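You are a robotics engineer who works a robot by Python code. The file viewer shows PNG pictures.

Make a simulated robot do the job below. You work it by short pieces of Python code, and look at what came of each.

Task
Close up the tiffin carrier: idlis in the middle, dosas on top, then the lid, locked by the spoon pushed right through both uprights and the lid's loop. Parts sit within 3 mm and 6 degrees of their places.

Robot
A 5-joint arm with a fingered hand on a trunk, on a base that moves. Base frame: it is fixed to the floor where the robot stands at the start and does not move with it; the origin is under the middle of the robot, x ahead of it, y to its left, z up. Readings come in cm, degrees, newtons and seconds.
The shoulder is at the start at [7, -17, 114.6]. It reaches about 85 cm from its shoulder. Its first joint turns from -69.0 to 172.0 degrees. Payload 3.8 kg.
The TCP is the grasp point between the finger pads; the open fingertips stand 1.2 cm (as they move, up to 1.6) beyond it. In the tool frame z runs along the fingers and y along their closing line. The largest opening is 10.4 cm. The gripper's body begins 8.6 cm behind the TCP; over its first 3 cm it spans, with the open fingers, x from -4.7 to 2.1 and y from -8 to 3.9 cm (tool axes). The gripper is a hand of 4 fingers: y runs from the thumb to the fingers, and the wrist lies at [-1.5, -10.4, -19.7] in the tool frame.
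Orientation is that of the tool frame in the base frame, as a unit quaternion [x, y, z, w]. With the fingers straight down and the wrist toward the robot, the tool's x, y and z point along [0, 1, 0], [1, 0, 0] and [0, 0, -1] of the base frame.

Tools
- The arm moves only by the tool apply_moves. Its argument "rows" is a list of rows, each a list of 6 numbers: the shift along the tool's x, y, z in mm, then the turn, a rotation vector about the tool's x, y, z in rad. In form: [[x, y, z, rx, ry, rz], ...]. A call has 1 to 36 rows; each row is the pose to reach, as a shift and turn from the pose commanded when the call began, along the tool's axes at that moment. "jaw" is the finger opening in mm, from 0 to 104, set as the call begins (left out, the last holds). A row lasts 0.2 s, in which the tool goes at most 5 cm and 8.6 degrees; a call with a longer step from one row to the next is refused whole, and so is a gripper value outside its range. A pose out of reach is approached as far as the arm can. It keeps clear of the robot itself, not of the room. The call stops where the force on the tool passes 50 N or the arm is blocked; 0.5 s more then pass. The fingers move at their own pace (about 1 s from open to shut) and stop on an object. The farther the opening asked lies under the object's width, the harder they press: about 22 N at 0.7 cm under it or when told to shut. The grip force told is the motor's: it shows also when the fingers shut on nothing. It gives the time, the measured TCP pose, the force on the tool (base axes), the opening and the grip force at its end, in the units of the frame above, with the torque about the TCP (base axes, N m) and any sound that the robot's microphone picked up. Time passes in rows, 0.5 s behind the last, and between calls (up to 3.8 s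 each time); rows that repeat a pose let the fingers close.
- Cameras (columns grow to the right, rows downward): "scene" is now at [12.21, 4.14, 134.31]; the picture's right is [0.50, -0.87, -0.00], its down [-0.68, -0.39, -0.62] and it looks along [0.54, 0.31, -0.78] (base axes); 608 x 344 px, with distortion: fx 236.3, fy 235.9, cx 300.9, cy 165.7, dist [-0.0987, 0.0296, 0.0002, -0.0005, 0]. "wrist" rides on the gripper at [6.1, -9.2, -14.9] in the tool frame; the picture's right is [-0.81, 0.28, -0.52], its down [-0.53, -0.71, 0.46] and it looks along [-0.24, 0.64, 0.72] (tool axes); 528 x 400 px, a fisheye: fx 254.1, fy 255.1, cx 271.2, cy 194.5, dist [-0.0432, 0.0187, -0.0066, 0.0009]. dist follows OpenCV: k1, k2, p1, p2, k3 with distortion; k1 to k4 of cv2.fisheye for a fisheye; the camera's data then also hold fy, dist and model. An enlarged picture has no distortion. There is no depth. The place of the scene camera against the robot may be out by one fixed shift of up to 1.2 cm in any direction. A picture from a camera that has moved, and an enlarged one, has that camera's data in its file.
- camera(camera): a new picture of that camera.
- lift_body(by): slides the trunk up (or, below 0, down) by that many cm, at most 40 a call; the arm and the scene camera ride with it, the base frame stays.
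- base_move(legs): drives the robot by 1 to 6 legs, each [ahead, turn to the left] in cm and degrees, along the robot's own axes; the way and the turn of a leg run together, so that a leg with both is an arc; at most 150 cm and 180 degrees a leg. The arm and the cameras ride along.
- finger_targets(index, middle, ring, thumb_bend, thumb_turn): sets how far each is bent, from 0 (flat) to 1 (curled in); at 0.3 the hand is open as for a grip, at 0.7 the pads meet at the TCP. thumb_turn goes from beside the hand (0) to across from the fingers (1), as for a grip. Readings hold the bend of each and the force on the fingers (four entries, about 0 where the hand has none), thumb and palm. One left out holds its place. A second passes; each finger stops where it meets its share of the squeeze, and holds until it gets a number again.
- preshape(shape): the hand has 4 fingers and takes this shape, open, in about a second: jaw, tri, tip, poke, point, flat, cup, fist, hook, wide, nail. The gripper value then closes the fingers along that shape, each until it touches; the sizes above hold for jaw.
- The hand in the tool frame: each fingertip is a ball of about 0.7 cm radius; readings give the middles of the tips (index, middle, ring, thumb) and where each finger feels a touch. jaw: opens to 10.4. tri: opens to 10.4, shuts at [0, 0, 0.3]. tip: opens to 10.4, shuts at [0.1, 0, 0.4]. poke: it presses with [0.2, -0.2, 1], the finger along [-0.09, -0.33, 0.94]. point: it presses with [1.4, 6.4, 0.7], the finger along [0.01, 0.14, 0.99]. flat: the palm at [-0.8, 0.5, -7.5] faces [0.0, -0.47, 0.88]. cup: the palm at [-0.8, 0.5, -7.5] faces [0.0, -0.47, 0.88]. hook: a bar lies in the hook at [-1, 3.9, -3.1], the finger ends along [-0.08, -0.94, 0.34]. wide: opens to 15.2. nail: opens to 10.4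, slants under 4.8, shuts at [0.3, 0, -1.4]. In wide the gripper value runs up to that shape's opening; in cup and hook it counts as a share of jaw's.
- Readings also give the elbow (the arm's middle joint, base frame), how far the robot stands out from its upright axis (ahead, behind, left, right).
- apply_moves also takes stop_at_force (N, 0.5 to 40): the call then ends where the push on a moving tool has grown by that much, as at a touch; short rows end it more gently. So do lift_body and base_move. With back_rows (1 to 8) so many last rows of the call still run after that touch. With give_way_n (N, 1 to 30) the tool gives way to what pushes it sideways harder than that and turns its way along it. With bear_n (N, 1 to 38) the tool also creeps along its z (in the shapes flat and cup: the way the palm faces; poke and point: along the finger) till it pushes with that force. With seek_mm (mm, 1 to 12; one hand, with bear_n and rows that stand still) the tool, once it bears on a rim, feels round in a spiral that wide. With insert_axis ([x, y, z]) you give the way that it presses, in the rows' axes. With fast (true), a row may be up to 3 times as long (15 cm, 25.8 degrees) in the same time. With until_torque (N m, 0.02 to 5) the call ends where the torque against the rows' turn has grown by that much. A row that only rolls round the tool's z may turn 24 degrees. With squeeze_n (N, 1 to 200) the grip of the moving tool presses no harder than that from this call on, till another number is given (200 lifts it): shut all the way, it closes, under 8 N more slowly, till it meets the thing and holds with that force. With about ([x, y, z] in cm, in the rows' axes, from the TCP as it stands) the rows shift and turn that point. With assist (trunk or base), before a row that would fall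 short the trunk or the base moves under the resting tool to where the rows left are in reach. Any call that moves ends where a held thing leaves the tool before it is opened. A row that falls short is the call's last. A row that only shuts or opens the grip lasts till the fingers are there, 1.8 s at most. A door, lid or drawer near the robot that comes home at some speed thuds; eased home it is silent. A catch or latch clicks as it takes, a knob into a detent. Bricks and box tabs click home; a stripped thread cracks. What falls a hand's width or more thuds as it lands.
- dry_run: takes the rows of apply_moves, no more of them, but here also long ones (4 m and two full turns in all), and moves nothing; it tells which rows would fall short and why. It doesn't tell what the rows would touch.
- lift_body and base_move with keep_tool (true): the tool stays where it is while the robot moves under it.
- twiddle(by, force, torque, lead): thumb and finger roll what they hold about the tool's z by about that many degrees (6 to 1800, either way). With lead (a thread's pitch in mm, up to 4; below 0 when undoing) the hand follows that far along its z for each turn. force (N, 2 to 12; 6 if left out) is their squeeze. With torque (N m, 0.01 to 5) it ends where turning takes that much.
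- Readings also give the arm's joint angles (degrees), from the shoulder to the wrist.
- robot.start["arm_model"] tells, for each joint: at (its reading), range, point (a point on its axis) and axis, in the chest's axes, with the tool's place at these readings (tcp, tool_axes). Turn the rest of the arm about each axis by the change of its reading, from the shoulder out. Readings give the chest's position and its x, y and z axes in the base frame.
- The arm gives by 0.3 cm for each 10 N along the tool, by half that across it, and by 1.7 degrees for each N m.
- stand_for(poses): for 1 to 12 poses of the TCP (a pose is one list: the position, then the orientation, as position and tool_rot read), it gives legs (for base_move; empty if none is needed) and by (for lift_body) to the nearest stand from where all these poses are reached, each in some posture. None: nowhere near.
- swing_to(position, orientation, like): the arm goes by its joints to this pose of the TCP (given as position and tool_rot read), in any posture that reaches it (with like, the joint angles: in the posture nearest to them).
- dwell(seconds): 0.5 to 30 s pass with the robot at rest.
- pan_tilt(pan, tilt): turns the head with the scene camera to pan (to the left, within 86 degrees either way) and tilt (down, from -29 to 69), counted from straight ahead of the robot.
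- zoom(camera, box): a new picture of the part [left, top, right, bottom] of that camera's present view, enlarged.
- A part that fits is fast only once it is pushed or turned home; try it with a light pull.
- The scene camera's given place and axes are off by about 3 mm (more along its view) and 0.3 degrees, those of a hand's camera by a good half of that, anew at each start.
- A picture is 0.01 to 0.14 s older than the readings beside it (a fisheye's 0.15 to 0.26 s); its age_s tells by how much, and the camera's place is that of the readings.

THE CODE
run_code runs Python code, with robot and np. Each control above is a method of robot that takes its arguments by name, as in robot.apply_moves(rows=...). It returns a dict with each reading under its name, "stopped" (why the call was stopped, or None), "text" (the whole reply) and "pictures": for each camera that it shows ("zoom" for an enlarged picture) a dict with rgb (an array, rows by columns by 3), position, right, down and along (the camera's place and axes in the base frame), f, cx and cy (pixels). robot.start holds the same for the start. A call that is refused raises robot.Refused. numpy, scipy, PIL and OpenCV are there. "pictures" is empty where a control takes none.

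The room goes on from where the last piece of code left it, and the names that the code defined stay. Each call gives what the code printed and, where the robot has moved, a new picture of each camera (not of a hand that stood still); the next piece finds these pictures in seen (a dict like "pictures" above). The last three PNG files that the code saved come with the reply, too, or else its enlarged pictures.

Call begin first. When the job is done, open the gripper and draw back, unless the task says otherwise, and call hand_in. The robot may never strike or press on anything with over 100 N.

Request:
begin()

```text
The code runs in /workdir/runs/start0.
time: 0.0
position: [52.59, -14.76, 90.27]
tool_rot: [0.704, 0.71, 0.004, -0.004]
ft_force: [-0.6, 0.3, 0.4]
moment: [0.02, -0.02, 0.02]
finger_gap: 10.37
grip_force: 0.0
shape: jaw
bend: [0.3, 0.3, 0.3, 0.3, 0.97]
finger forces: [0.0, 0.0, 0.1, 0.0, 0.0, 0.0]
fingertips: [[0.55, 5.77, 0.24], [-1.11, 5.86, 0.4], [-2.85, 5.95, -0.01], [0.03, -5.97, 0.17]]
joint angles: [29.4, -0.9, 0.0, 122.5, 0.0, -114.9, -0.1]
elbow: [26.42, -16.34, 86.17]
trunk travel left (down, up): [-59.8, 34.2]
robot x, y, heading: [-0.38, -0.1, 0.0]
stands out: [60.3, 27.2, 30.9, 30.9]
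chest position: [-0.03, 0.05, 114.51]
chest axes: [[1.0, 0.0, 0.0], [0.0, 1.0, 0.0001], [0.0, -0.0001, 1.0]]
head pan, tilt: [30.0, 51.4]
at 0 s; pictures: scene, wrist
```

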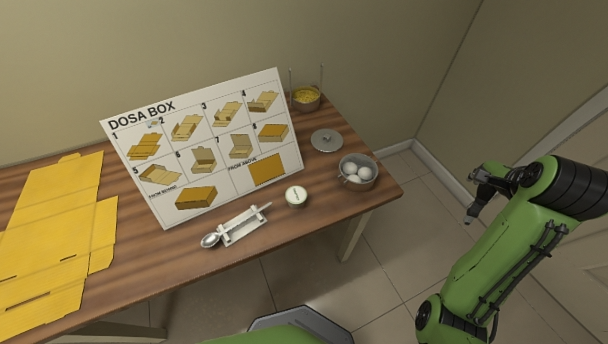

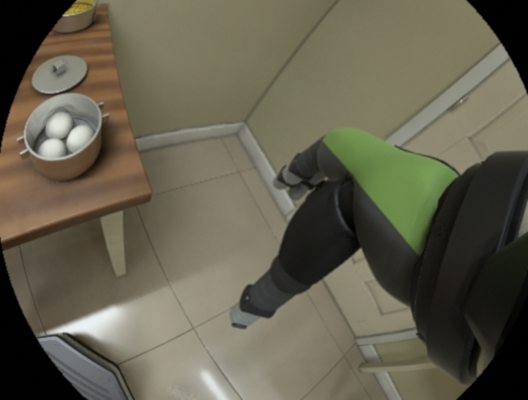

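```python
import pprint
print(robot.start.keys())
pprint.pprint(robot.start['arm_model'])
for k,v in robot.start['pictures'].items():
    print(k,{a:b for a,b in v.items() if a!='rgb'})
z1=robot.zoom(camera='scene',box=[270,55,390,200])
z2=robot.zoom(camera='scene',box=[190,170,320,260])
print(z1['text'])
print({a:b for a,b in z1['pictures']['zoom'].items() if a!='rgb'})
```

```text
dict_keys(['stopped', 'text', 'time', 'position', 'tool_rot', 'ft_force', 'moment', 'finger_gap', 'grip_force', 'shape', 'bend', 'finger forces', 'fingertips', 'joint angles', 'elbow', 'trunk travel left (down, up)', 'robot x, y, heading', 'stands out', 'chest position', 'chest axes', 'head pan, tilt', 'pictures', 'arm_model'])
{'at': [29.38, -0.9, 0.0, 122.5, 0.0, -114.87, -0.08],
 'axis': [[0.0, -1.0, 0.0001],
          [-0.8714, -0.0001, -0.4906],
          [0.0, 0.0, 0.0],
          [0.0077, -0.9999, -0.0135],
          [0.0, 0.0, 0.0],
          [0.0077, -0.9999, -0.0135],
          [0.6018, 0.0154, -0.7985]],
 'point': [[7.0, -10.03, 0.01],
           [7.0, -16.94, 0.01],
           [11.99, -16.79, -8.87],
           [26.23, -16.42, -28.12],
           [33.12, -16.45, -21.52],
           [42.21, -16.61, -4.52],
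           [45.52, -16.53, -8.91]],
 'range': [[-66.0, 170.0],
           [-23.0, 147.0],
           [0.0, 0.0],
           [2.0, 144.0],
           [0.0, 0.0],
           [-115.0, 115.0],
           [-172.0, 172.0]],
 'slides': [False, False, False, False, False, False, False],
 'tcp': [52.64, -14.77, -24.22],
 'tool_axes': [[-0.0088, 0.9999, 0.0126],
               [1.0, 0.0088, 0.0001],
               [0.0, 0.0126, -0.9999]]}
scene {'position': array([ 12.21,   4.14, 134.31]), 'right': array([ 5.00e-01, -8.66e-01, -1.00e-04]), 'down': array([-0.6767, -0.3906, -0.624 ]), 'along': array([ 0.5404,  0.3121, -0.7814]), 'f': 236.3, 'cx': 300.9, 'cy': 165.7, 'fy': 235.9, 'dist': array([-0.0987,  0.0296,  0.0002, -0.0005,  0.    ]), 'model': 'radial', 'age_s': 0.044}
wrist {'position': array([ 43.42,  -9.  , 105.24]), 'right': array([ 0.2824, -0.8145,  0.5068]), 'down': array([-0.7082, -0.5335, -0.4625]), 'along': array([ 0.647 , -0.2282, -0.7274]), 'f': 254.1, 'cx': 271.2, 'cy': 194.5, 'fy': 255.1, 'dist': array([-0.0432,  0.0187, -0.0066,  0.0009]), 'model': 'fisheye', 'age_s': 0.192}
2.31 times; it has an f, cx and cy of its own
{'position': array([ 12.21,   4.14, 134.31]), 'right': array([ 5.00e-01, -8.66e-01, -1.00e-04]), 'down': array([-0.6767, -0.3906, -0.624 ]), 'along': array([ 0.5404,  0.3121, -0.7814]), 'f': 545.0, 'cx': 233.8, 'cy': 264.9, 'age_s': 0.044}
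at 0 s; pictures: 002_zoom.png, 003_zoom.png
```

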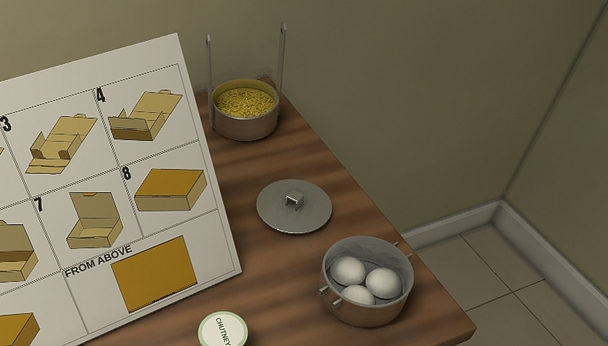

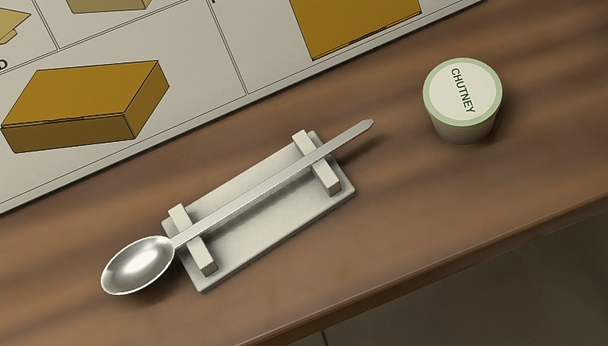

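```python
from PIL import Image
def save(p,name):
    Image.fromarray(p['rgb']).save(name)
for i,(pan,tilt) in enumerate([(80,45),(55,30),(0,35)]):
    r=robot.pan_tilt(pan=pan,tilt=tilt)
    p=r['pictures'].get('scene') or robot.camera(camera='scene')['pictures']['scene']
    print({a:b for a,b in p.items() if a!='rgb'})
    save(p,f'look{i}.png')
```

```text
{'position': array([  6.55,   8.83, 135.28]), 'right': array([ 9.850e-01, -1.726e-01, -1.000e-04]), 'down': array([-0.1221, -0.6965, -0.7071]), 'along': array([ 0.122 ,  0.6965, -0.7071]), 'f': 236.3, 'cx': 300.9, 'cy': 165.7, 'fy': 235.9, 'dist': array([-0.0987,  0.0296,  0.0002, -0.0005,  0.    ]), 'model': 'radial', 'age_s': 0.024}
{'position': array([ 10.78,   8.25, 137.79]), 'right': array([ 8.199e-01, -5.725e-01, -1.000e-04]), 'down': array([-0.2861, -0.4096, -0.8662]), 'along': array([ 0.4958,  0.7103, -0.4997]), 'f': 236.3, 'cx': 300.9, 'cy': 165.7, 'fy': 235.9, 'dist': array([-0.0987,  0.0296,  0.0002, -0.0005,  0.    ]), 'model': 'radial', 'age_s': 0.048}
{'position': array([ 1.4800e+01, -2.0000e-02,  1.3693e+02]), 'right': array([-2.e-04, -1.e+00, -1.e-04]), 'down': array([-5.728e-01,  2.000e-04, -8.197e-01]), 'along': array([ 8.197e-01, -1.000e-04, -5.728e-01]), 'f': 236.3, 'cx': 300.9, 'cy': 165.7, 'fy': 235.9, 'dist': array([-0.0987,  0.0296,  0.0002, -0.0005,  0.    ]), 'model': 'radial', 'age_s': 0.055}
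at 5 s; pictures: scene, wrist, look0.png, look1.png, look2.png
```

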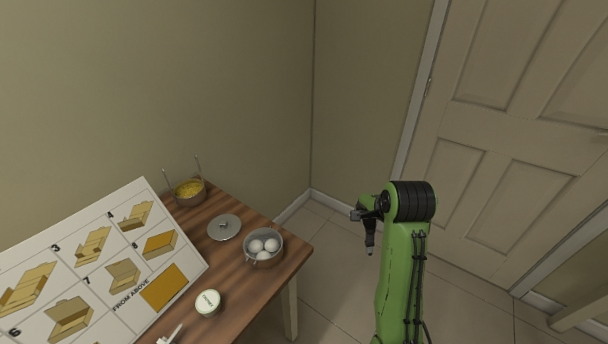

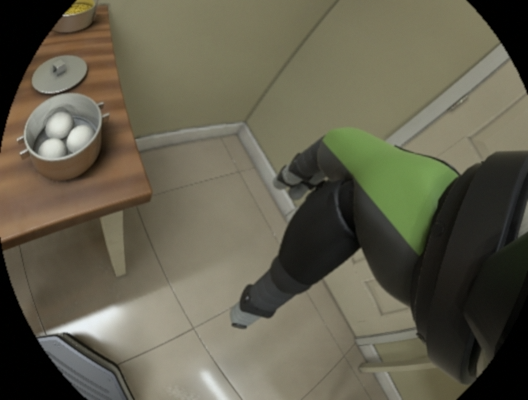

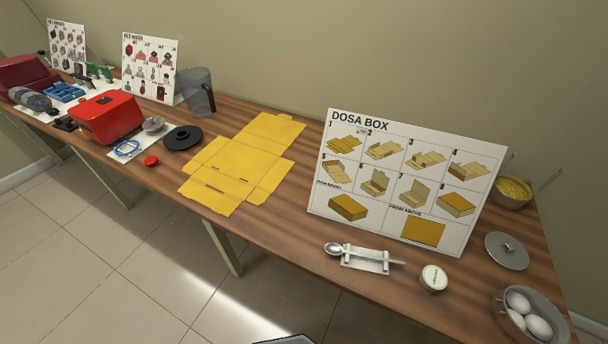

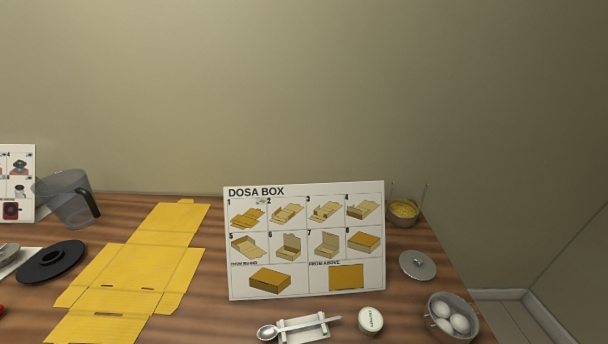

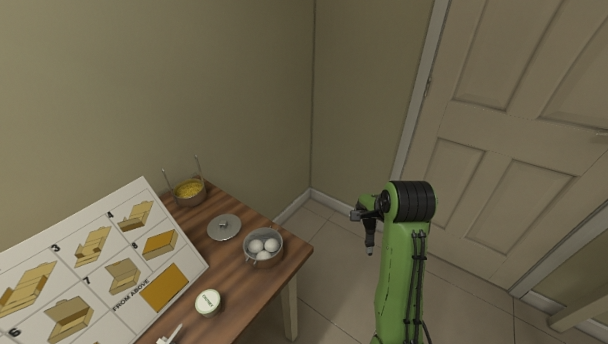

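```python
import cv2, numpy as np
from scipy.spatial.transform import Rotation as Rot
np.set_printoptions(precision=3,suppress=True,linewidth=150)
def camK(p):
    return np.array([[p['f'],0,p['cx']],[0,p.get('fy',p['f']),p['cy']],[0,0,1.]])
def camR(p):
    return np.stack([p['right'],p['down'],p['along']],1)
def ray(p,uv):
    uv=np.array(uv,float).reshape(-1,1,2)
    K=camK(p)
    if p.get('model')=='fisheye':
        n=cv2.fisheye.undistortPoints(uv,K,np.array(p['dist'],float))
    elif p.get('model')=='radial':
        n=cv2.undistortPointsIter(uv,K,np.array(p['dist'],float),None,None,(3,100,1e-9))
    else:
        n=cv2.undistortPoints(uv,K,None)
    n=n.reshape(-1,2)
    d=np.c_[n,np.ones(len(n))]@camR(p).T
    d/=np.linalg.norm(d,axis=1)[:,None]
    return d if len(d)>1 else d[0]
def proj(p,X):
    X=np.array(X,float).reshape(-1,3)
    Xc=(X-p['position'])@camR(p)
    K=camK(p)
    if p.get('model')=='fisheye':
        r=np.hypot(Xc[:,0],Xc[:,1]); th=np.arctan2(r,Xc[:,2]); k=p['dist']
        td=th*(1+k[0]*th**2+k[1]*th**4+k[2]*th**6+k[3]*th**8)
        s=td/np.maximum(r,1e-9)
        uv=np.c_[K[0,0]*Xc[:,0]*s+K[0,2],K[1,1]*Xc[:,1]*s+K[1,2]]
    elif p.get('model')=='radial':
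        uv=cv2.projectPoints(Xc,np.zeros(3),np.zeros(3),K,np.array(p['dist'],float))[0].reshape(-1,2)
    else:
        uv=np.c_[K[0,0]*Xc[:,0]/Xc[:,2]+K[0,2],K[1,1]*Xc[:,1]/Xc[:,2]+K[1,2]]
    return uv if len(uv)>1 else uv[0]
def onz(p,uv,z):
    d=np.atleast_2d(ray(p,uv)); t=(z-p['position'][2])/d[:,2]
    X=p['position']+d*t[:,None]
    return X if len(X)>1 else X[0]
def tri(obs):
    A=np.zeros((3,3));b=np.zeros(3)
    for p,uv in obs:
        d=ray(p,uv);M=np.eye(3)-np.outer(d,d);A+=M;b+=M@p['position']
    X=np.linalg.solve(A,b)
    return X,[np.round(proj(p,X)-uv,1) for p,uv in obs]
S0=robot.start['pictures']['scene'];W0=robot.start['pictures']['wrist']
print('corner',tri([(S0,(402,193)),(W0,(151,193))]))
print('lid loop',tri([(S0,(326,137)),(W0,(58,66))]))
r=robot.lift_body(by=30)
print(r['text'])
r=robot.pan_tilt(pan=40,tilt=52)
```

```text
corner (array([57.969, -3.363, 76.742]), [array([-0.1, -0.2]), array([-0. ,  0.4])])
lid loop (array([65.409, 25.224, 78.465]), [array([-0.2,  0.7]), array([ 0.6, -1.4])])
time: 8.7
position: [52.73, -14.9, 120.23]
tool_rot: [0.704, 0.71, 0.004, -0.004]
ft_force: [-0.2, 0.6, -0.3]
moment: [0.0, 0.03, 0.0]
finger_gap: 10.37
grip_force: 0.0
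shape: jaw
bend: [0.3, 0.3, 0.3, 0.3, 0.97]
finger forces: [0.0, 0.0, 0.1, 0.1, 0.0, 0.0]
fingertips: [[0.55, 5.77, 0.24], [-1.11, 5.86, 0.4], [-2.85, 5.95, -0.01], [0.03, -5.97, 0.17]]
joint angles: [29.5, -0.8, 0.0, 122.4, 0.0, -115.0, -0.1]
elbow: [26.28, -16.48, 116.48]
trunk travel left (down, up): [-89.8, 4.2]
robot x, y, heading: [-0.38, -0.1, 0.0]
stands out: [60.3, 27.2, 30.9, 30.9]
chest position: [0.1, -0.1, 144.54]
chest axes: [[1.0, 0.0, -0.0003], [0.0, 1.0, 0.0002], [0.0003, -0.0002, 1.0]]
head pan, tilt: [0.0, 34.9]
at 10 s; pictures: scene, wrist
```

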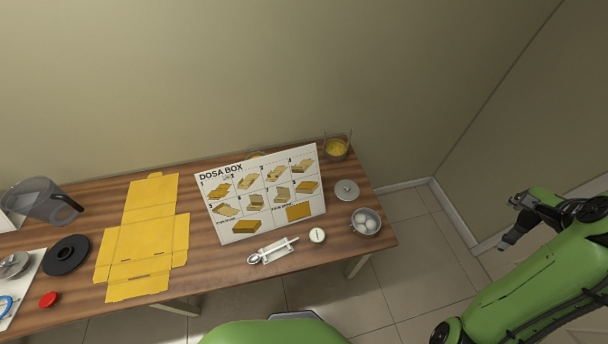

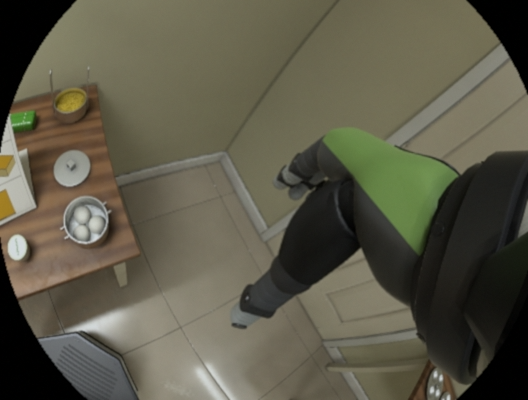

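```python
S1=seen['scene'];W1=seen['wrist']
z=robot.zoom(camera='scene',box=[230,120,400,250]);Z1=z['pictures']['zoom'];save(Z1,'a.png')
for i,(pan,tilt) in enumerate([(-80,45),(-30,45)]):
    r=robot.pan_tilt(pan=pan,tilt=tilt)
    p=r['pictures'].get('scene') or robot.camera(camera='scene')['pictures']['scene']
    save(p,f'look{i}.png')
r=robot.pan_tilt(pan=40,tilt=52)
for n,uv in dict(c1=(398,245),c2=(349,133),f2=(0,337),b2=(60,186)).items(): print(n,onz(S1,uv,76.5))
```

```text
c1 [58.019 -3.813 76.5  ]
c2 [96.926 43.738 76.5  ]
f2 [-48.899  77.532  76.5  ]
b2 [-19.025 128.796  76.5  ]
at 16 s; pictures: scene, wrist, a.png, look0.png, look1.png
```

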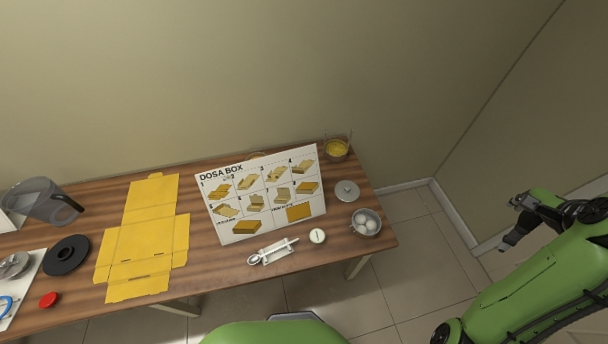

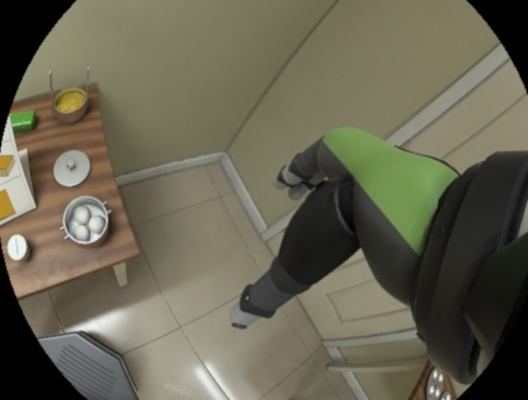

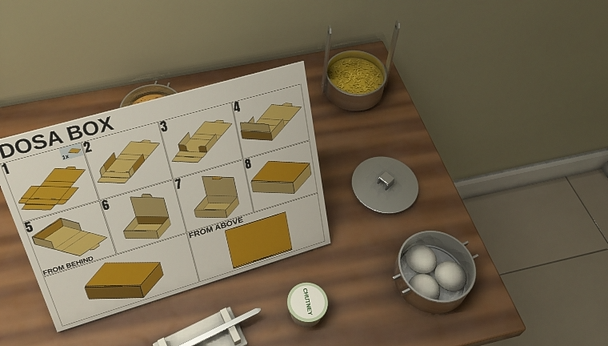

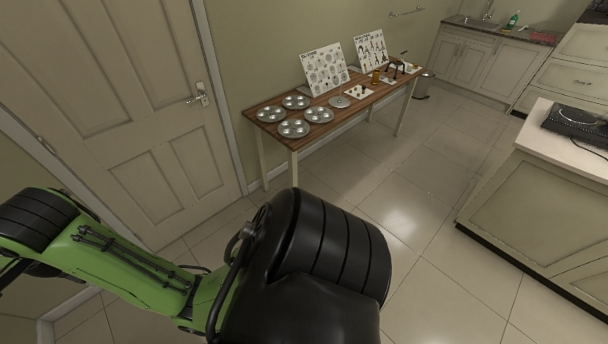

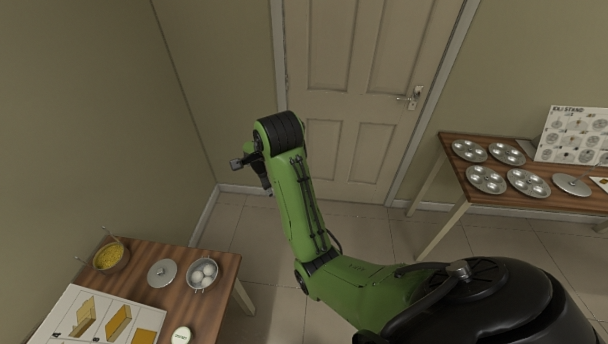

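```python
S1=seen['scene']
print('floor corner',tri([(S1,(431,181)),(W1,(223,156)),(S0,(412,142)),(W0,(242,126))]))
print('c1',tri([(S1,(398,245)),(W1,(139,254)),(S0,(402,193)),(W0,(151,193))]))
zz=robot.zoom(camera='scene',box=[380,150,520,270])['pictures']['zoom'];save(zz,'a.png')
AM=robot.start['arm_model']
JI=[0,1,3,5,6]
def fk(q7):
    T=np.eye(4);pts=[]
    for i in range(7):
        a=np.array(AM['axis'][i],float);p=np.array(AM['point'][i],float)
        pts.append(T[:3,:3]@p+T[:3,3])
        if np.linalg.norm(a)<.1: continue
        a/=np.linalg.norm(a)
        R=Rot.from_rotvec(a*np.radians(q7[i]-AM['at'][i])).as_matrix()
        M=np.eye(4);M[:3,:3]=R;M[:3,3]=p-R@p
        T=T@M
    R0=Rot.from_matrix(np.array(AM['tool_axes']).T).as_matrix()
    return T[:3,:3]@np.array(AM['tcp'])+T[:3,3],T[:3,:3]@R0,np.array(pts)
for q in ([0,0,0,0,0,0,0],[29.4,20,0,122.5,0,-114.9,0],[29.4,0,0,122.5,0,-114.9,30]):
    p,R,pts=fk(q);print(p);print(R);print(pts)
```

```text
floor corner (array([156.588,  -6.999,  13.048]), [array([-0.8, -0.4]), array([-0.1,  0.4]), array([ 0.5, -0.4]), array([0.4, 0.4])])
c1 (array([58.012, -3.354, 76.814]), [array([-0.5, -0.2]), array([0.6, 0.8]), array([ 0. , -0.5]), array([ 0.2, -0.1])])
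[  3.455 -15.459 -84.322]
[[-0.     0.799 -0.602]
 [ 1.    -0.    -0.   ]
 [-0.    -0.602 -0.799]]
[[  7.    -10.03    0.01 ]
 [  7.    -16.94    0.01 ]
 [  6.991 -16.95  -10.177]
 [  9.956 -16.954 -33.94 ]
 [  6.99  -16.95  -43.009]
 [  6.987 -16.953 -62.287]
 [  6.987 -16.959 -67.786]]
[ 51.616 -30.427 -22.389]
[[ 0.168  0.985 -0.026]
 [ 0.94  -0.168 -0.298]
 [-0.298  0.026 -0.954]]
[[  7.    -10.03    0.01 ]
 [  7.    -16.94    0.01 ]
 [ 11.691 -20.434  -8.331]
 [ 25.235 -28.564 -26.328]
 [ 32.194 -27.746 -19.852]
 [ 41.584 -24.202  -3.393]
 [ 44.731 -26.071  -7.496]]
[ 53.632 -13.885 -23.497]
[[ 0.399  0.915  0.064]
 [ 0.866 -0.399  0.301]
 [ 0.301 -0.064 -0.952]]
[[  7.    -10.03    0.01 ]
 [  7.    -16.94    0.01 ]
 [ 11.994 -16.95   -8.869]
 [ 26.242 -16.953 -28.117]
 [ 33.129 -16.946 -21.514]
 [ 42.213 -16.943  -4.51 ]
 [ 45.522 -16.949  -8.901]]
at 16 s; pictures: a.png
```

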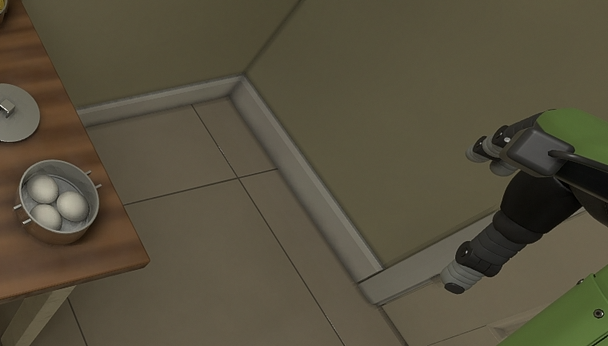

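```python
from scipy.optimize import least_squares
LO=np.array([AM['range'][i][0] for i in JI]);HI=np.array([AM['range'][i][1] for i in JI])
def q7(q5):
    q=np.zeros(7);q[JI]=q5;return q
def fk5(q5): return fk(q7(q5))
def ik_down(p,q0=(20,0,90,-70,0),zdir=(0,0,-1),tax=(0,0,1)):
    zdir=np.array(zdir,float);tax=np.array(tax,float)
    def res(q):
        P,R,_=fk5(q)
        return np.r_[P-p,30*(R@tax-zdir)]
    s=least_squares(res,np.clip(q0,LO+.01,HI-.01),bounds=(LO,HI))
    P,R,pts=fk5(s.x)
    return s.x,np.linalg.norm(s.fun),R,pts
def yaw_of(R): return np.degrees(np.arctan2(R[1,1],R[0,1]))
for z in (-25,-35,-45,-55):
  for x in (30,40,50,60,70):
    out=''
    for y in (-45,-35,-25,-15,-8,0):
        q,e,R,pts=ik_down(np.array([x,y,z]))
        out+=f'  {yaw_of(R):6.1f}({q[1]:4.0f},{q[3]:4.0f})' if e<.1 else '          --       '
    print(z,x,out)
```

```text
-25 30           --                 --                 --                 --                 --                 --       
-25 40           --                 --                 --                 --                 --                 --       
-25 50           --                 --                 --                 --                 --                 --       
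-25 60    -55.0(  31,-100)   -38.7(  22,-103)   -19.4(  11,-105)     0.9(  -1,-104)    15.0(  -9,-104)    30.4( -18,-102)
-25 70    -38.8(  25, -78)   -28.4(  18, -86)   -14.5(   9, -89)     0.7(  -0, -89)    11.2(  -7, -88)    22.4( -14, -85)
-35 30           --                 --                 --                 --                 --                 --       
-35 40           --          -59.6(  33,-112)   -26.2(  19,-103)     1.2(  -1,-100)    20.4( -15,-101)          --       
-35 50    -71.6(  35,-103)   -46.6(  27,-100)   -22.2(  14, -98)     1.0(  -1, -96)    17.3( -11, -97)    36.4( -22, -97)
-35 60    -52.8(  29, -85)   -36.4(  21, -88)   -18.0(  11, -88)     0.8(  -1, -88)    14.0(  -8, -88)    28.6( -17, -86)
-35 70    -38.0(  23, -63)   -27.7(  17, -71)   -14.1(   8, -74)     0.6(  -0, -75)    10.9(  -7, -74)    21.8( -13, -71)
-45 30           --          -39.5(  46, -73)   -15.6(  26, -68)     0.7(  -1, -69)    12.6( -20, -70)          --       
-45 40    -81.9(  37, -97)   -44.0(  31, -83)   -19.4(  17, -77)     0.9(  -1, -76)    15.2( -13, -77)          --       
-45 50    -60.5(  32, -81)   -38.6(  24, -79)   -18.3(  13, -77)     0.8(  -1, -76)    14.3( -10, -76)    30.2( -19, -77)
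-45 60    -47.2(  26, -66)   -32.2(  19, -69)   -15.8(  10, -70)     0.7(  -0, -70)    12.3(  -8, -70)    25.3( -15, -68)
-45 70           --          -25.2(  15, -51)   -12.8(   8, -56)     0.6(  -0, -57)     9.9(  -6, -55)    19.9( -12, -51)
-55 30    -48.3(  44, -53)   -23.7(  35, -46)   -11.0(  18, -48)     0.5(  -1, -49)     8.8( -14, -49)          --       
-55 40    -54.4(  34, -62)   -31.6(  26, -57)   -14.5(  14, -56)     0.7(  -1, -56)    11.4( -11, -56)    24.9( -21, -56)
-55 50    -48.3(  28, -56)   -31.0(  20, -56)   -14.8(  11, -56)     0.7(  -1, -56)    11.6(  -8, -56)    24.4( -16, -56)
-55 60    -40.1(  23, -41)   -27.5(  16, -48)   -13.5(   8, -50)     0.6(  -0, -50)    10.5(  -7, -49)    21.7( -13, -47)
-55 70           --                 --                 --                 --                 --                 --
at 16 s; pictures: none, as the robot has not moved
```

```python
ST={}
def upd(r):
    if 'position' in r and r['position'] is not None:
        ST['r']=r
    return r
def state():
    return ST['r']
def chestT(r=None):
    r=r or state()
    return np.array(r['chest position'],float),Rot.from_matrix(np.array(r['chest axes'],float).T).as_matrix()
def pose(r=None):
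    r=r or state()
    return np.array(r['position'],float),Rot.from_quat(r['tool_rot']).as_matrix()
def brief(r):
    P,R=pose(r)
    tilt=np.degrees(np.arccos(np.clip(-R[2,2],-1,1)))
    print('t',r['time'],'P',P,'yaw %.1f tilt %.1f'%(yaw_of(R),tilt),'F',r['ft_force'],'M',r['moment'],'gap',r['finger_gap'],'gf',r['grip_force'],'q',[r['joint angles'][i] for i in JI],'base',r['robot x, y, heading'],'chestz',r['chest position'][2],'stop',r['stopped'])
    for k in r:
        if k not in KN: print('   ',k,r[k])
KN=set(robot.start.keys())
def qnow(r=None):
    r=r or state()
    return np.array([r['joint angles'][i] for i in JI])
r=upd(robot.dwell(seconds=0.5));brief(r)
C,CR=chestT()
P,R,_=fk5(qnow());print(CR@P+C, pose()[0], Rot.from_matrix((CR@R).T@pose()[1]).as_rotvec(degrees=True))
q,e,R,pts=ik_down(np.array([38,-15.5,-36.]));print(q,e,pts)
tgt=CR@np.array([38,-15.5,-36.])+C
r=upd(robot.swing_to(position=tgt.tolist(),orientation=Rot.from_matrix(CR@R).as_quat().tolist(),like=q7(q).tolist()));print(tgt);brief(r);print(r['text'])
C,CR=chestT()
P,R,_=fk5(qnow());print(CR@P+C, pose()[0], Rot.from_matrix((CR@R).T@pose()[1]).as_rotvec(degrees=True))
```

```text
t 16.4 P [ 52.64 -14.79 120.35] yaw 0.5 tilt 0.9 F [-0.3, 1.2, 0.1] M [0.0, -0.01, 0.0] gap 10.37 gf 0.1 q [29.5, -0.9, 122.5, -115.0, -0.1] base [-0.38, -0.1, 0.0] chestz 144.54 stop None
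    mean force [0.38, 0.02, -0.25]
[ 52.716 -14.859 120.39 ] [ 52.64 -14.79 120.35] [0.073 0.177 0.036]
[ -7.922   0.118 142.408 -97.478   0.217] 5.926306774119524e-10 [[  7.    -10.03    0.01 ]
 [  7.    -16.94    0.01 ]
 [  5.587 -16.971 -10.079]
 [  5.248 -17.024 -34.023]
 [ 13.796 -17.006 -29.785]
 [ 27.552 -16.972 -16.278]
 [ 30.862 -16.985 -20.669]]
[ 38.07  -15.586 108.538]
t 18.5 P [ 38.13 -15.47 108.56] yaw -0.3 tilt 0.2 F [1.6, 0.3, -0.2] M [-0.01, 0.04, -0.02] gap 10.37 gf 0.1 q [-7.7, 0.1, 142.3, -97.6, 0.4] base [-0.38, -0.1, 0.0] chestz 144.55 stop None
time: 18.5
position: [38.13, -15.47, 108.56]
tool_rot: [0.709, 0.705, 0.001, -0.001]
ft_force: [1.6, 0.3, -0.2]
moment: [-0.01, 0.04, -0.02]
finger_gap: 10.37
grip_force: 0.1
shape: jaw
bend: [0.3, 0.3, 0.3, 0.3, 0.97]
finger forces: [0.0, 0.1, 0.0, 0.0, 0.0, 0.0]
fingertips: [[0.55, 5.77, 0.24], [-1.11, 5.86, 0.4], [-2.85, 5.95, -0.01], [0.03, -5.97, 0.17]]
joint angles: [-7.7, 0.1, 0.0, 142.3, 0.0, -97.6, 0.4]
elbow: [5.26, -16.92, 110.59]
trunk travel left (down, up): [-89.8, 4.2]
robot x, y, heading: [-0.38, -0.1, 0.0]
stands out: [45.7, 27.2, 30.9, 30.9]
chest position: [0.09, -0.08, 144.55]
chest axes: [[1.0, 0.0, -0.0002], [0.0, 1.0, 0.0001], [0.0002, -0.0001, 1.0]]
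head pan, tilt: [40.1, 51.9]
[ 38.181 -15.555 108.581] [ 38.13 -15.47 108.56] [-0.019  0.028  0.02 ]
at 18 s; pictures: scene, wrist
```

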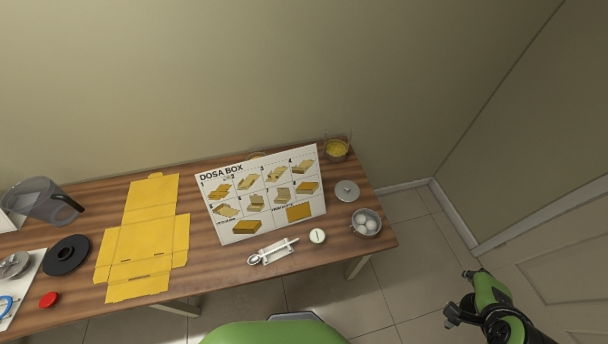

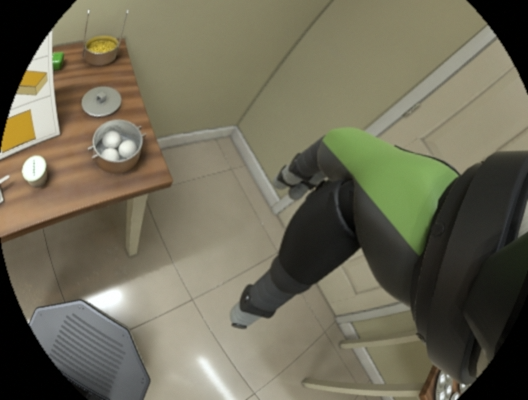

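```python
S2=seen['scene'];W2=seen['wrist']
def zoom(cam,box,name=None):
    p=robot.zoom(camera=cam,box=[float(b) for b in box])['pictures']['zoom']
    if name: save(p,name)
    return p
def zoomat(cam,pic,X,w,name=None):
    u,v=proj(pic,X);h=w*pic['rgb'].shape[0]/pic['rgb'].shape[1]
    H,Wd=pic['rgb'].shape[:2]
    l=np.clip(u-w/2,0,Wd-w);t=np.clip(v-h/2,0,H-h)
    return zoom(cam,[l,t,l+w,t+h],name)
Za=zoom('scene',[295,120,385,171],'a.png')
Zb=zoom('scene',[305,175,415,240],'b.png')
Zc=zoom('scene',[235,222,335,278],'c.png')
for z in (15,20,25,30):
    print(z,onz(W2,[(36,307),(81,299),(122,326),(149,375)],z))
print('leg foot',onz(W2,(131,256),0))
```

```text
15 [[  9.457  28.125  15.   ]
 [ 25.232  12.244  15.   ]
 [ 25.14   -7.569  15.   ]
 [ 11.055 -25.088  15.   ]]
20 [[ 10.351  26.396  20.   ]
 [ 25.399  11.247  20.   ]
 [ 25.312  -7.653  20.   ]
 [ 11.875 -24.365  20.   ]]
25 [[ 11.245  24.667  25.   ]
 [ 25.566  10.249  25.   ]
 [ 25.483  -7.738  25.   ]
 [ 12.695 -23.642  25.   ]]
30 [[ 12.139  22.939  30.   ]
 [ 25.733   9.252  30.   ]
 [ 25.655  -7.822  30.   ]
 [ 13.516 -22.919  30.   ]]
leg foot [57.073  3.952  0.   ]
at 18 s; pictures: a.png, b.png, c.png
```

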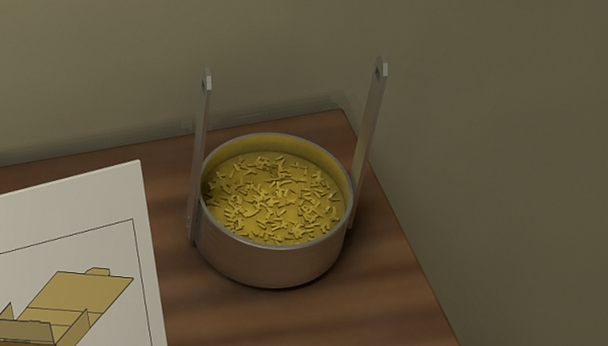

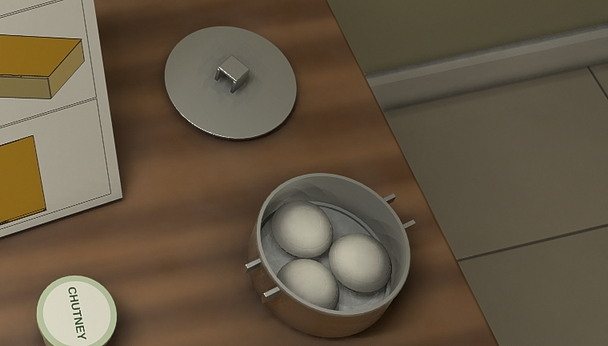

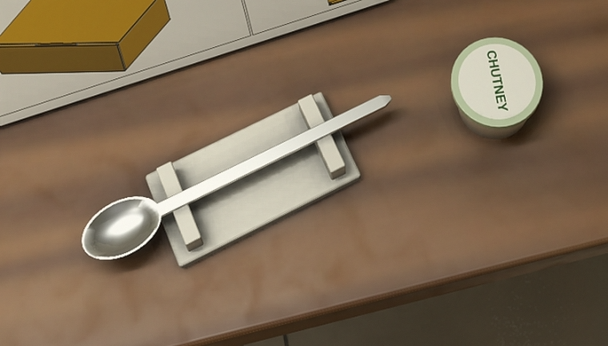

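```python
ZT=76.6
e=onz(S2,[(398,245),(0,337)],ZT);d=e[1]-e[0];print(np.degrees(np.arctan2(d[1],d[0])))
e2=onz(W2,[(171,182),(2,234),(125,41)],ZT);print(e2);d=e2[1]-e2[0];print(np.degrees(np.arctan2(d[1],d[0])));d=e2[2]-e2[0];print(np.degrees(np.arctan2(d[1],d[0])))
TH=52.0
Uv=np.array([np.cos(np.radians(TH)),np.sin(np.radians(TH)),0]);Vv=np.array([-Uv[1],Uv[0],0]);O=np.array([58,-3.4,0])
def tf(X):
    X=np.array(X,float);d=X-O
    return np.stack([d@Uv,d@Vv,X[...,2]],-1)
def ft(u,v,z): return O+u*Uv+v*Vv+np.array([0,0,z])
def ang(a,b): d=np.array(b)-np.array(a);return np.degrees(np.arctan2(d[1],d[0]))
print('upright L top',tri([(Za,(208,70)),(W2,(86,12))]))
print('upright R top',tri([(Za,(382,59)),(W2,(127,11))]))
a=tf(onz(Za,[(208,70),(382,59)],ZT+17));print('uprights',a,ang(*a),np.linalg.norm(a[0]-a[1]))
a=tf(onz(Za,[(192,240),(349,226)],ZT+.5));print('upright feet',a,ang(*a),np.linalg.norm(a[0]-a[1]))
a=tf(onz(Zb,[(256,281),(404,209)],ZT+5));print('idli lugs',a,ang(*a),np.linalg.norm(a[0]-a[1]))
a=tf(onz(Zb,[(165,78),(297,88),(222,26),(240,137)],ZT+.5));print('lid',a)
a=tf(onz(Zc,[(83,246),(391,99)],ZT+2.5));print('spoon',a,ang(*a),np.linalg.norm(a[0]-a[1]))
print('chutney',tf(onz(Zc,(497,82),ZT+4)))
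print('card bottom',tf(onz(S2,[(221,245),(326,212)],ZT)))
print('card top R',tf(tri([(S2,(316,143)),(S0,(276,67))])[0]),'L',tf(tri([(S2,(194,173)),(S0,(99,121))])[0]))
print('dosa far rim',tf(onz(Z1,(152,84),ZT+5)))
print('leg',tf([57.07,3.95,0]),'robot',tf([0,0,0]),'corner',tf([156.6,-7,13]))
```

```text
142.8501606595383
[[57.923 -3.102 76.6  ]
 [26.31  20.969 76.6  ]
 [92.477 42.532 76.6  ]]
142.7126312463532
52.86824250509728
upright L top (array([75.549, 45.796, 92.625]), [array([-10.1,   8. ]), array([ 2.6, -1.7])])
upright R top (array([84.323, 37.684, 92.601]), [array([-5.8,  3.5]), array([ 1.4, -0.7])])
uprights [[49.175 15.971 93.6  ]
 [47.829  4.596 93.6  ]] -96.75075182378824 11.454818315573275
upright feet [[48.791 15.845 77.1  ]
 [47.715  4.206 77.1  ]] -95.28214159507692 11.68824203314447
idli lugs [[ 8.248 16.488 81.6  ]
 [11.304  3.822 81.6  ]] -76.43503927192704 13.029764443715127
lid [[28.571 16.542 77.1  ]
 [25.329  5.971 77.1  ]
 [32.662 10.112 77.1  ]
 [21.869 12.204 77.1  ]]
spoon [[ 4.868 55.551 79.1  ]
 [ 9.769 36.041 79.1  ]] -75.89941317421085 20.11623389208252
chutney [ 8.907 29.488 80.6  ]
card bottom [[14.051 65.483 76.6  ]
 [19.463 22.903 76.6  ]]
card top R [ 33.779  24.991 103.163] L [ 29.524  67.363 102.556]
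dosa far rim [53.461 46.902 81.6  ]
leg [5.219 5.258 0.   ] robot [-33.029  47.798   0.   ] corner [ 57.867 -79.914  13.   ]
at 18 s; pictures: none, as the robot has not moved
```

```python
TH=52.8
Uv=np.array([np.cos(np.radians(TH)),np.sin(np.radians(TH)),0]);Vv=np.array([-Uv[1],Uv[0],0]);O=np.array([58,-3.3,0])
def swing_q(q):
    C,CR=chestT();P,R,pts=fk5(np.array(q,float))
    r=upd(robot.swing_to(position=(CR@P+C).tolist(),orientation=Rot.from_matrix(CR@R).as_quat().tolist(),like=q7(q).tolist()))
    brief(r);return r
q=[45,20,35,-113,0]
P,R,pts=fk5(np.array(q,float));C,CR=chestT();print(CR@P+C,R,pts+C)
swing_q(q)
```

```text
[ 43.419 -36.14  100.428] [[ 0.242  0.303 -0.922]
 [ 0.94  -0.31   0.144]
 [-0.242 -0.901 -0.36 ]] [[  7.09  -10.11  144.56 ]
 [  7.09  -17.02  144.56 ]
 [ 13.851 -20.513 137.788]
 [ 31.737 -28.644 124.096]
 [ 39.765 -31.761 119.989]
 [ 58.076 -37.165 117.312]
 [ 55.032 -37.561 112.751]]
t 22.3 P [ 43.39 -36.27 100.41] yaw -45.5 tilt 68.9 F [-0.3, 0.4, 0.5] M [0.0, -0.02, 0.01] gap 10.37 gf 0.0 q [45.3, 20.1, 34.4, -112.8, -0.2] base [-0.38, -0.1, 0.0] chestz 144.54 stop None
at 22 s; pictures: scene, wrist
```

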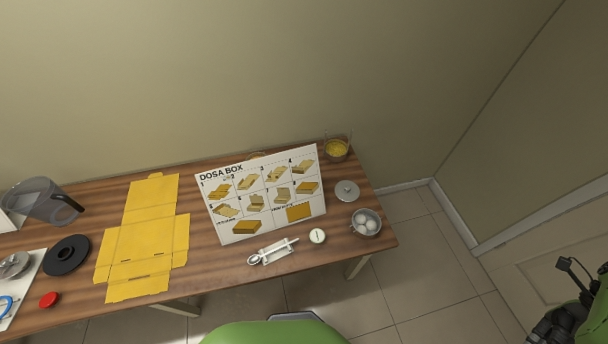

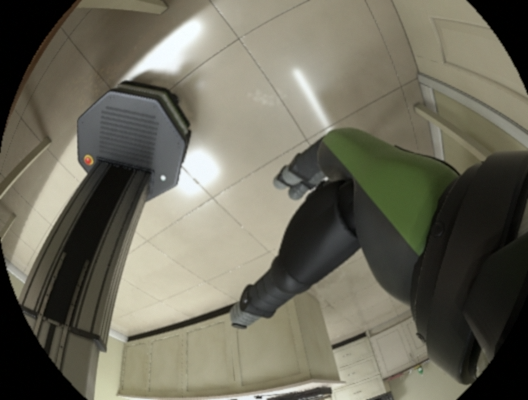

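```python
QH=[-8,0,142,-97,0]
swing_q(QH)
def Rz(a): return Rot.from_euler('z',a,degrees=True).as_matrix()
def hyp(u,v,h,cz,T):
    # table-frame target -> chest frame
    return Rz(-h)@(np.array(T,float)-np.array([u,v,cz]))
def solve_stand(T,yaw,h,cz,dist):
    # returns base u,v for a hand yaw (table frame) at a distance from the shoulder
    def f(a):
        p=np.array([7+dist*np.cos(np.radians(a)),-17+dist*np.sin(np.radians(a)),T[2]-cz])
        q,e,R,pts=ik_down(p);return p,q,e,yaw_of(R),pts
    a=(yaw-h)/1.3
    for i in range(6):
        p,q,e,y,pts=f(a);a+=((yaw-h)-y)/1.3
    b=np.array(T,float)-Rz(h)@p
    return b[:2],q,e,y+h,pts[3][2]+cz
for h in (20,30,40,50):
  for cz in (120,130):
    for dist in (58,63,66):
        b,q,e,y,ez=solve_stand((48.4,10.2,84),-6,h,cz,dist)
        q2,e2,R2,_=ik_down(hyp(*b,h,cz,(48.4,10.2,97)))
        q3,e3,R3,_=ik_down(hyp(*b,h,cz,(9.8,10.2,79.5)))
        print(h,cz,dist,b,'leg %.0f'%np.hypot(b[0]-5.2,b[1]-5.3),q.round(0),'%.1f'%e,'elb %.0f'%ez,'| hi %.1f %.1f'%(e2,yaw_of(R2)+h),'| idli %.1f %.1f'%(e3,yaw_of(R3)+h))
```

```text
t 26.1 P [ 38.12 -15.45 108.3 ] yaw 0.0 tilt 0.2 F [-0.3, 0.0, -0.1] M [-0.01, 0.03, -0.01] gap 10.37 gf 0.1 q [-7.8, 0.1, 141.9, -97.2, 0.2] base [-0.38, -0.1, 0.0] chestz 144.54 stop None
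20 120 58 [-21.623  17.245] leg 29 [ 32.  15.  85. -82.  22.] 0.0 elb 94 | hi 0.0 -7.6 | idli 2.5 16.7
20 120 63 [-26.691  17.628] leg 34 [ 40.  15.  68. -74.  20.] 0.0 elb 97 | hi 0.0 -7.0 | idli 0.2 11.4
20 120 66 [-29.756  18.208] leg 37 [ 47.  16.  56. -68.  18.] 0.0 elb 100 | hi 0.0 -6.7 | idli 0.0 7.4
20 130 58 [-21.804  19.111] leg 30 [ 27.  15.  71. -64.  23.] 0.0 elb 102 | hi 0.0 -10.0 | idli 0.0 16.2
20 130 63 [-26.841  19.424] leg 35 [ 38.  15.  52. -56.  20.] 0.0 elb 106 | hi 0.0 -9.3 | idli 0.0 12.0
20 130 66 [-29.897  20.244] leg 38 [ 48.  16.  34. -47.  18.] 0.0 elb 110 | hi 0.0 -9.4 | idli 0.0 8.4
30 120 58 [-23.071  10.223] leg 29 [ 31.  21.  84. -83.  30.] 0.0 elb 94 | hi 0.0 -7.9 | idli 1.9 28.1
30 120 63 [-28.231  10.632] leg 34 [ 39.  21.  68. -76.  27.] 0.0 elb 97 | hi 0.0 -7.3 | idli 0.0 21.4
30 120 66 [-31.388  11.342] leg 37 [ 46.  21.  56. -69.  25.] 0.0 elb 100 | hi 0.0 -6.9 | idli 0.0 16.0
30 130 58 [-23.52   12.816] leg 30 [ 26.  21.  71. -66.  32.] 0.0 elb 103 | hi 0.0 -11.7 | idli 0.0 26.2
30 130 63 [-28.609  13.095] leg 35 [ 37.  21.  51. -57.  28.] 0.0 elb 106 | hi 0.0 -10.8 | idli 0.0 21.1
30 130 66 [-31.76   14.151] leg 38 [ 47.  21.  33. -47.  25.] 0.0 elb 110 | hi 0.0 -10.9 | idli 0.0 16.4
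40 120 58 [-23.493   2.221] leg 29 [ 30.  25.  84. -85.  38.] 0.0 elb 95 | hi 0.0 -7.2 | idli 0.8 40.4
40 120 63 [-28.879   2.935] leg 34 [ 38.  26.  67. -77.  35.] 0.0 elb 98 | hi 0.0 -7.3 | idli 0.0 31.4
40 120 66 [-32.194   3.858] leg 37 [ 45.  27.  55. -70.  32.] 0.0 elb 100 | hi 0.0 -7.0 | idli 0.0 24.6
40 130 58 [-24.418   5.74 ] leg 30 [ 24.  26.  70. -67.  41.] 0.0 elb 103 | hi 0.0 -13.3 | idli 0.0 36.1
40 130 63 [-29.609   6.086] leg 35 [ 35.  26.  51. -58.  36.] 0.0 elb 107 | hi 0.0 -12.3 | idli 0.0 30.0
40 130 66 [-32.919   7.443] leg 38 [ 45.  27.  32. -48.  32.] 0.0 elb 111 | hi 0.0 -12.5 | idli 0.0 24.4
50 120 58 [-22.074  -7.902] leg 30 [ 29.  27.  83. -86.  42.] 0.0 elb 95 | hi 0.0 -2.4 | idli 0.0 56.0
50 120 63 [-28.357  -5.69 ] leg 35 [ 37.  30.  67. -78.  42.] 0.0 elb 98 | hi 0.0 -6.3 | idli 0.0 41.9
50 120 66 [-32.011  -4.261] leg 38 [ 43.  31.  54. -72.  39.] 0.0 elb 101 | hi 0.0 -6.9 | idli 0.0 33.1
50 130 58 [-24.155  -2.549] leg 30 [ 23.  29.  70. -69.  48.] 0.0 elb 104 | hi 0.0 -13.6 | idli 0.0 46.7
50 130 63 [-29.666  -1.654] leg 36 [ 34.  30.  50. -59.  44.] 0.0 elb 107 | hi 0.0 -13.7 | idli 0.0 38.8
50 130 66 [-33.252   0.163] leg 39 [ 44.  32.  31. -49.  39.] 0.0 elb 111 | hi 0.0 -14.4 | idli 0.0 32.0
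at 26 s; pictures: scene, wrist
```

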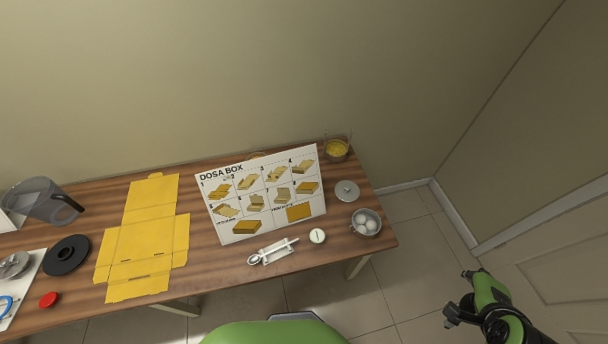

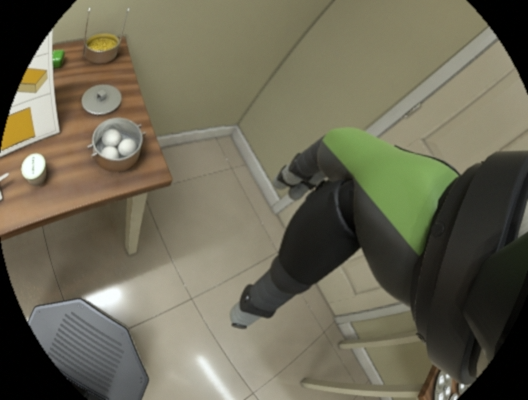

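```python
def wrap(a): return (a+180)%360-180
def base_tf(r=None):
    r=r or state()
    x,y,h=r['robot x, y, heading'];t=tf([x,y,0]);return t[0],t[1],wrap(h-TH)
def bmove(legs,**k):
    r=upd(robot.base_move(legs=[[float(a),float(b)] for a,b in legs],**k));brief(r);print('   base(table)',np.round(base_tf(),2),'chest',tf(r['chest position']));return r
def goto(u,v,h,back=False):
    u0,v0,h0=base_tf()
    d=np.hypot(u-u0,v-v0);a=np.degrees(np.arctan2(v-v0,u-u0))
    if back: a=wrap(a+180);d=-d
    return bmove([[0,wrap(a-h0)],[d,0],[0,wrap(h-a)]])
print(base_tf())
r=goto(-29.5-12*np.cos(np.radians(25)),14-12*np.sin(np.radians(25)),25)
r=upd(robot.pan_tilt(pan=-12,tilt=52))
```

```text
(np.float64(-32.747600587988025), np.float64(48.436133781812174), -52.8)
t 36.1 P [ 50.14   4.73 108.33] yaw 78.5 tilt 0.1 F [-0.4, 0.6, 0.9] M [0.0, 0.02, 0.03] gap 10.37 gf 0.0 q [-7.9, 0.1, 141.9, -97.0, 0.0] base [27.3, -29.65, 78.7] chestz 144.5 stop None
   base(table) [-39.55   8.52  25.9 ] chest [-39.506   8.631 144.5  ]
at 38 s; pictures: scene, wrist
```

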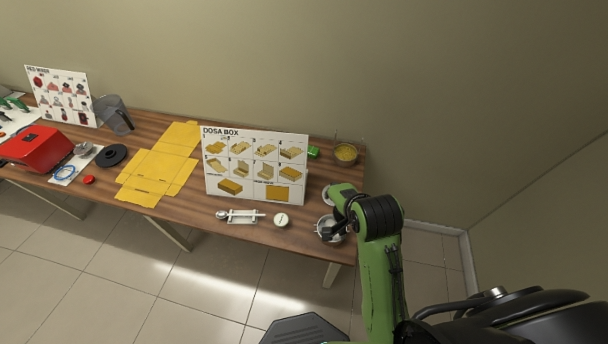

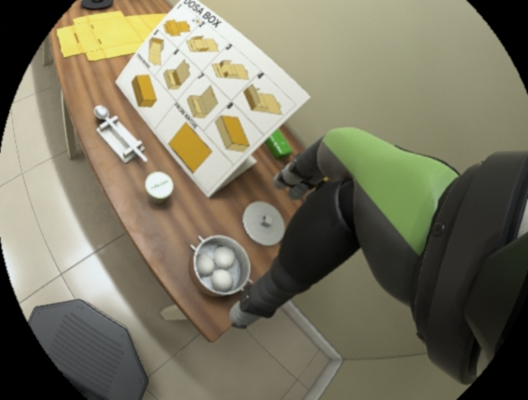

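```python
def w2c(X):
    C,CR=chestT();return CR.T@(np.array(X,float)-C)
def ikw(X,q0=None,zdir=(0,0,-1),tax=(0,0,1)):
    C,CR=chestT()
    q,e,R,pts=ik_down(w2c(X),q0=qnow() if q0 is None else q0,zdir=CR.T@np.array(zdir,float),tax=tax)
    return q,e,CR@R,pts@CR.T+C
def rows_from(poses,P0=None,R0=None):
    if P0 is None: P0,R0=pose()
    return [np.r_[10*R0.T@(P-P0),Rot.from_matrix(R0.T@R).as_rotvec()].tolist() for P,R in poses]
def plan_line(X,step=1.5,zdir=(0,0,-1),tax=(0,0,1),maxdeg=4):
    P0,R0=pose();X=np.array(X,float);z0=R0@np.array(tax,float);z1=np.array(zdir,float);z1/=np.linalg.norm(z1)
    q,e,R1,_=ikw(X,zdir=z1,tax=tax)
    dang=np.degrees(Rot.from_matrix(R0.T@R1).magnitude())
    n=int(np.clip(np.ceil(max(np.linalg.norm(X-P0)/step,dang/maxdeg)),1,35))
    q=qnow();out=[];emax=0;elb=1e9
    for i in range(1,n+1):
        s=i/n;z=z0*(1-s)+z1*s;z/=np.linalg.norm(z)
        q,e,R,pts=ikw(P0+(X-P0)*s,q0=q,zdir=z,tax=tax);emax=max(emax,e);elb=min(elb,pts[3][2])
        out.append((P0+(X-P0)*s,R))
    return out,emax,elb,q
def tbrief(r):
    P,R=pose(r);tilt=np.degrees(np.arccos(np.clip(-R[2,2],-1,1)))
    print('t',r['time'],'T',tf(P),'yaw %.1f tilt %.1f'%(wrap(yaw_of(R)-TH),tilt),'F',r['ft_force'],'M',r['moment'],'gap',r['finger_gap'],'gf',r['grip_force'],'q',[r['joint angles'][i] for i in JI],'cz',r['chest position'][2],'elb',tf(r['elbow']).round(0),'stop',r['stopped'])
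    for k in r:
        if k not in KN: print('   ',k,r[k])
def line(T,step=1.5,zdir=(0,0,-1),tax=(0,0,1),tol=.3,**k):
    ps,e,elb,q=plan_line(ft(*T),step,zdir,tax)
    if e>tol: raise RuntimeError(f'IK err {e:.2f} q {q}')
    r=upd(robot.apply_moves(rows=rows_from(ps),**k));tbrief(r);return r
def lift(by,**k):
    r=upd(robot.lift_body(by=float(by),**k));tbrief(r);return r
r=bmove([[10,0]])
tbrief(r)
r=line((12,-2,108))
r=lift(-12)
```

```text
t 39.2 P [ 52.16  14.63 108.3 ] yaw 78.6 tilt 0.2 F [0.4, -0.6, 0.2] M [-0.01, -0.02, 0.02] gap 10.37 gf 0.0 q [-7.9, 0.2, 141.9, -96.9, 0.0] base [29.25, -19.48, 78.3] chestz 144.48 stop None
   base(table) [-30.27  13.12  25.5 ] chest [-30.232  13.034 144.48 ]
t 39.2 T [ 10.751  15.492 108.3  ] yaw 25.8 tilt 0.2 F [0.4, -0.6, 0.2] M [-0.01, -0.02, 0.02] gap 10.37 gf 0.0 q [-7.9, 0.2, 141.9, -96.9, 0.0] cz 144.48 elb [-18.  -0. 110.] stop None
Traceback (most recent call last):
  File "code13", line 35, in <module>
    r=line((12,-2,108))
  File "code13", line 29, in line
    if e>tol: raise RuntimeError(f'IK err {e:.2f} q {q}')
              ^^^^^^^^^^^^^^^^^^^^^^^^^^^^^^^^^^^^^^^^^^^
RuntimeError: IK err 1.04 q [ -19.133   36.943  144.    -107.336   71.752]
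at 39 s; pictures: scene, wrist
```

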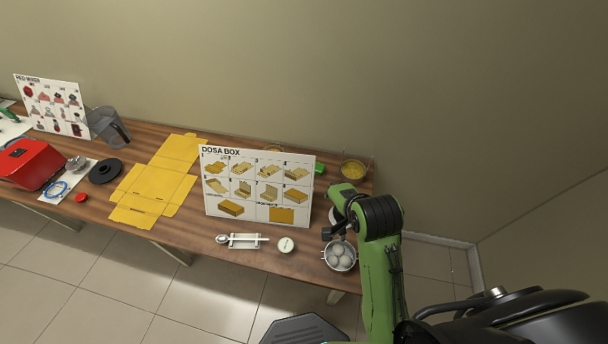

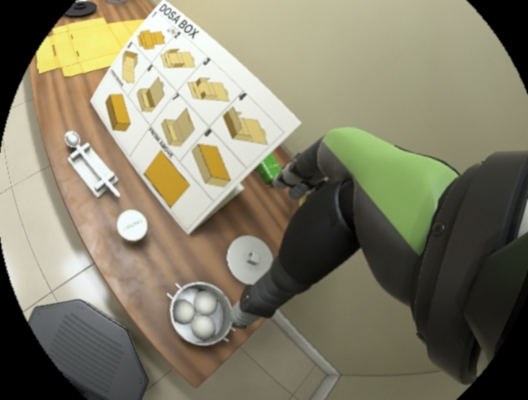

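```python
PICS={}
def cam(c='wrist'):
    return robot.camera(camera=c)['pictures'][c]
def snap(name,T,w,c='wrist',show=True):
    p=cam(c);z=zoomat(c,p,ft(*T),w,name+'.png' if show else None);PICS[name]=z;PICS[name+'_full']=p;return z
r=line((10,8,98))
r=lift(-7)
snap('idli1',(9.8,10.2,80),170)
snap('lid1',(27.2,11.2,78),130)
snap('sp1',(7.3,45.8,79),150)
```

```text
t 41.5 T [10.149  8.181 98.21 ] yaw 14.1 tilt 0.3 F [0.3, 0.4, 0.1] M [0.0, 0.03, -0.02] gap 10.37 gf 0.0 q [-24.8, 14.2, 130.6, -69.8, 21.8] cz 144.57 elb [-23. -11. 113.] stop None
    joints allow a turn about the tool's z of [0.0, 0.0]
t 42.9 T [10.167  8.207 91.31 ] yaw 14.1 tilt 0.4 F [-0.1, 0.4, 0.3] M [0.03, 0.01, -0.02] gap 10.37 gf 0.0 q [-24.7, 14.3, 130.7, -70.0, 21.8] cz 137.49 elb [-23. -11. 107.] stop None
at 43 s; pictures: scene, wrist, idli1.png, lid1.png, sp1.png
```

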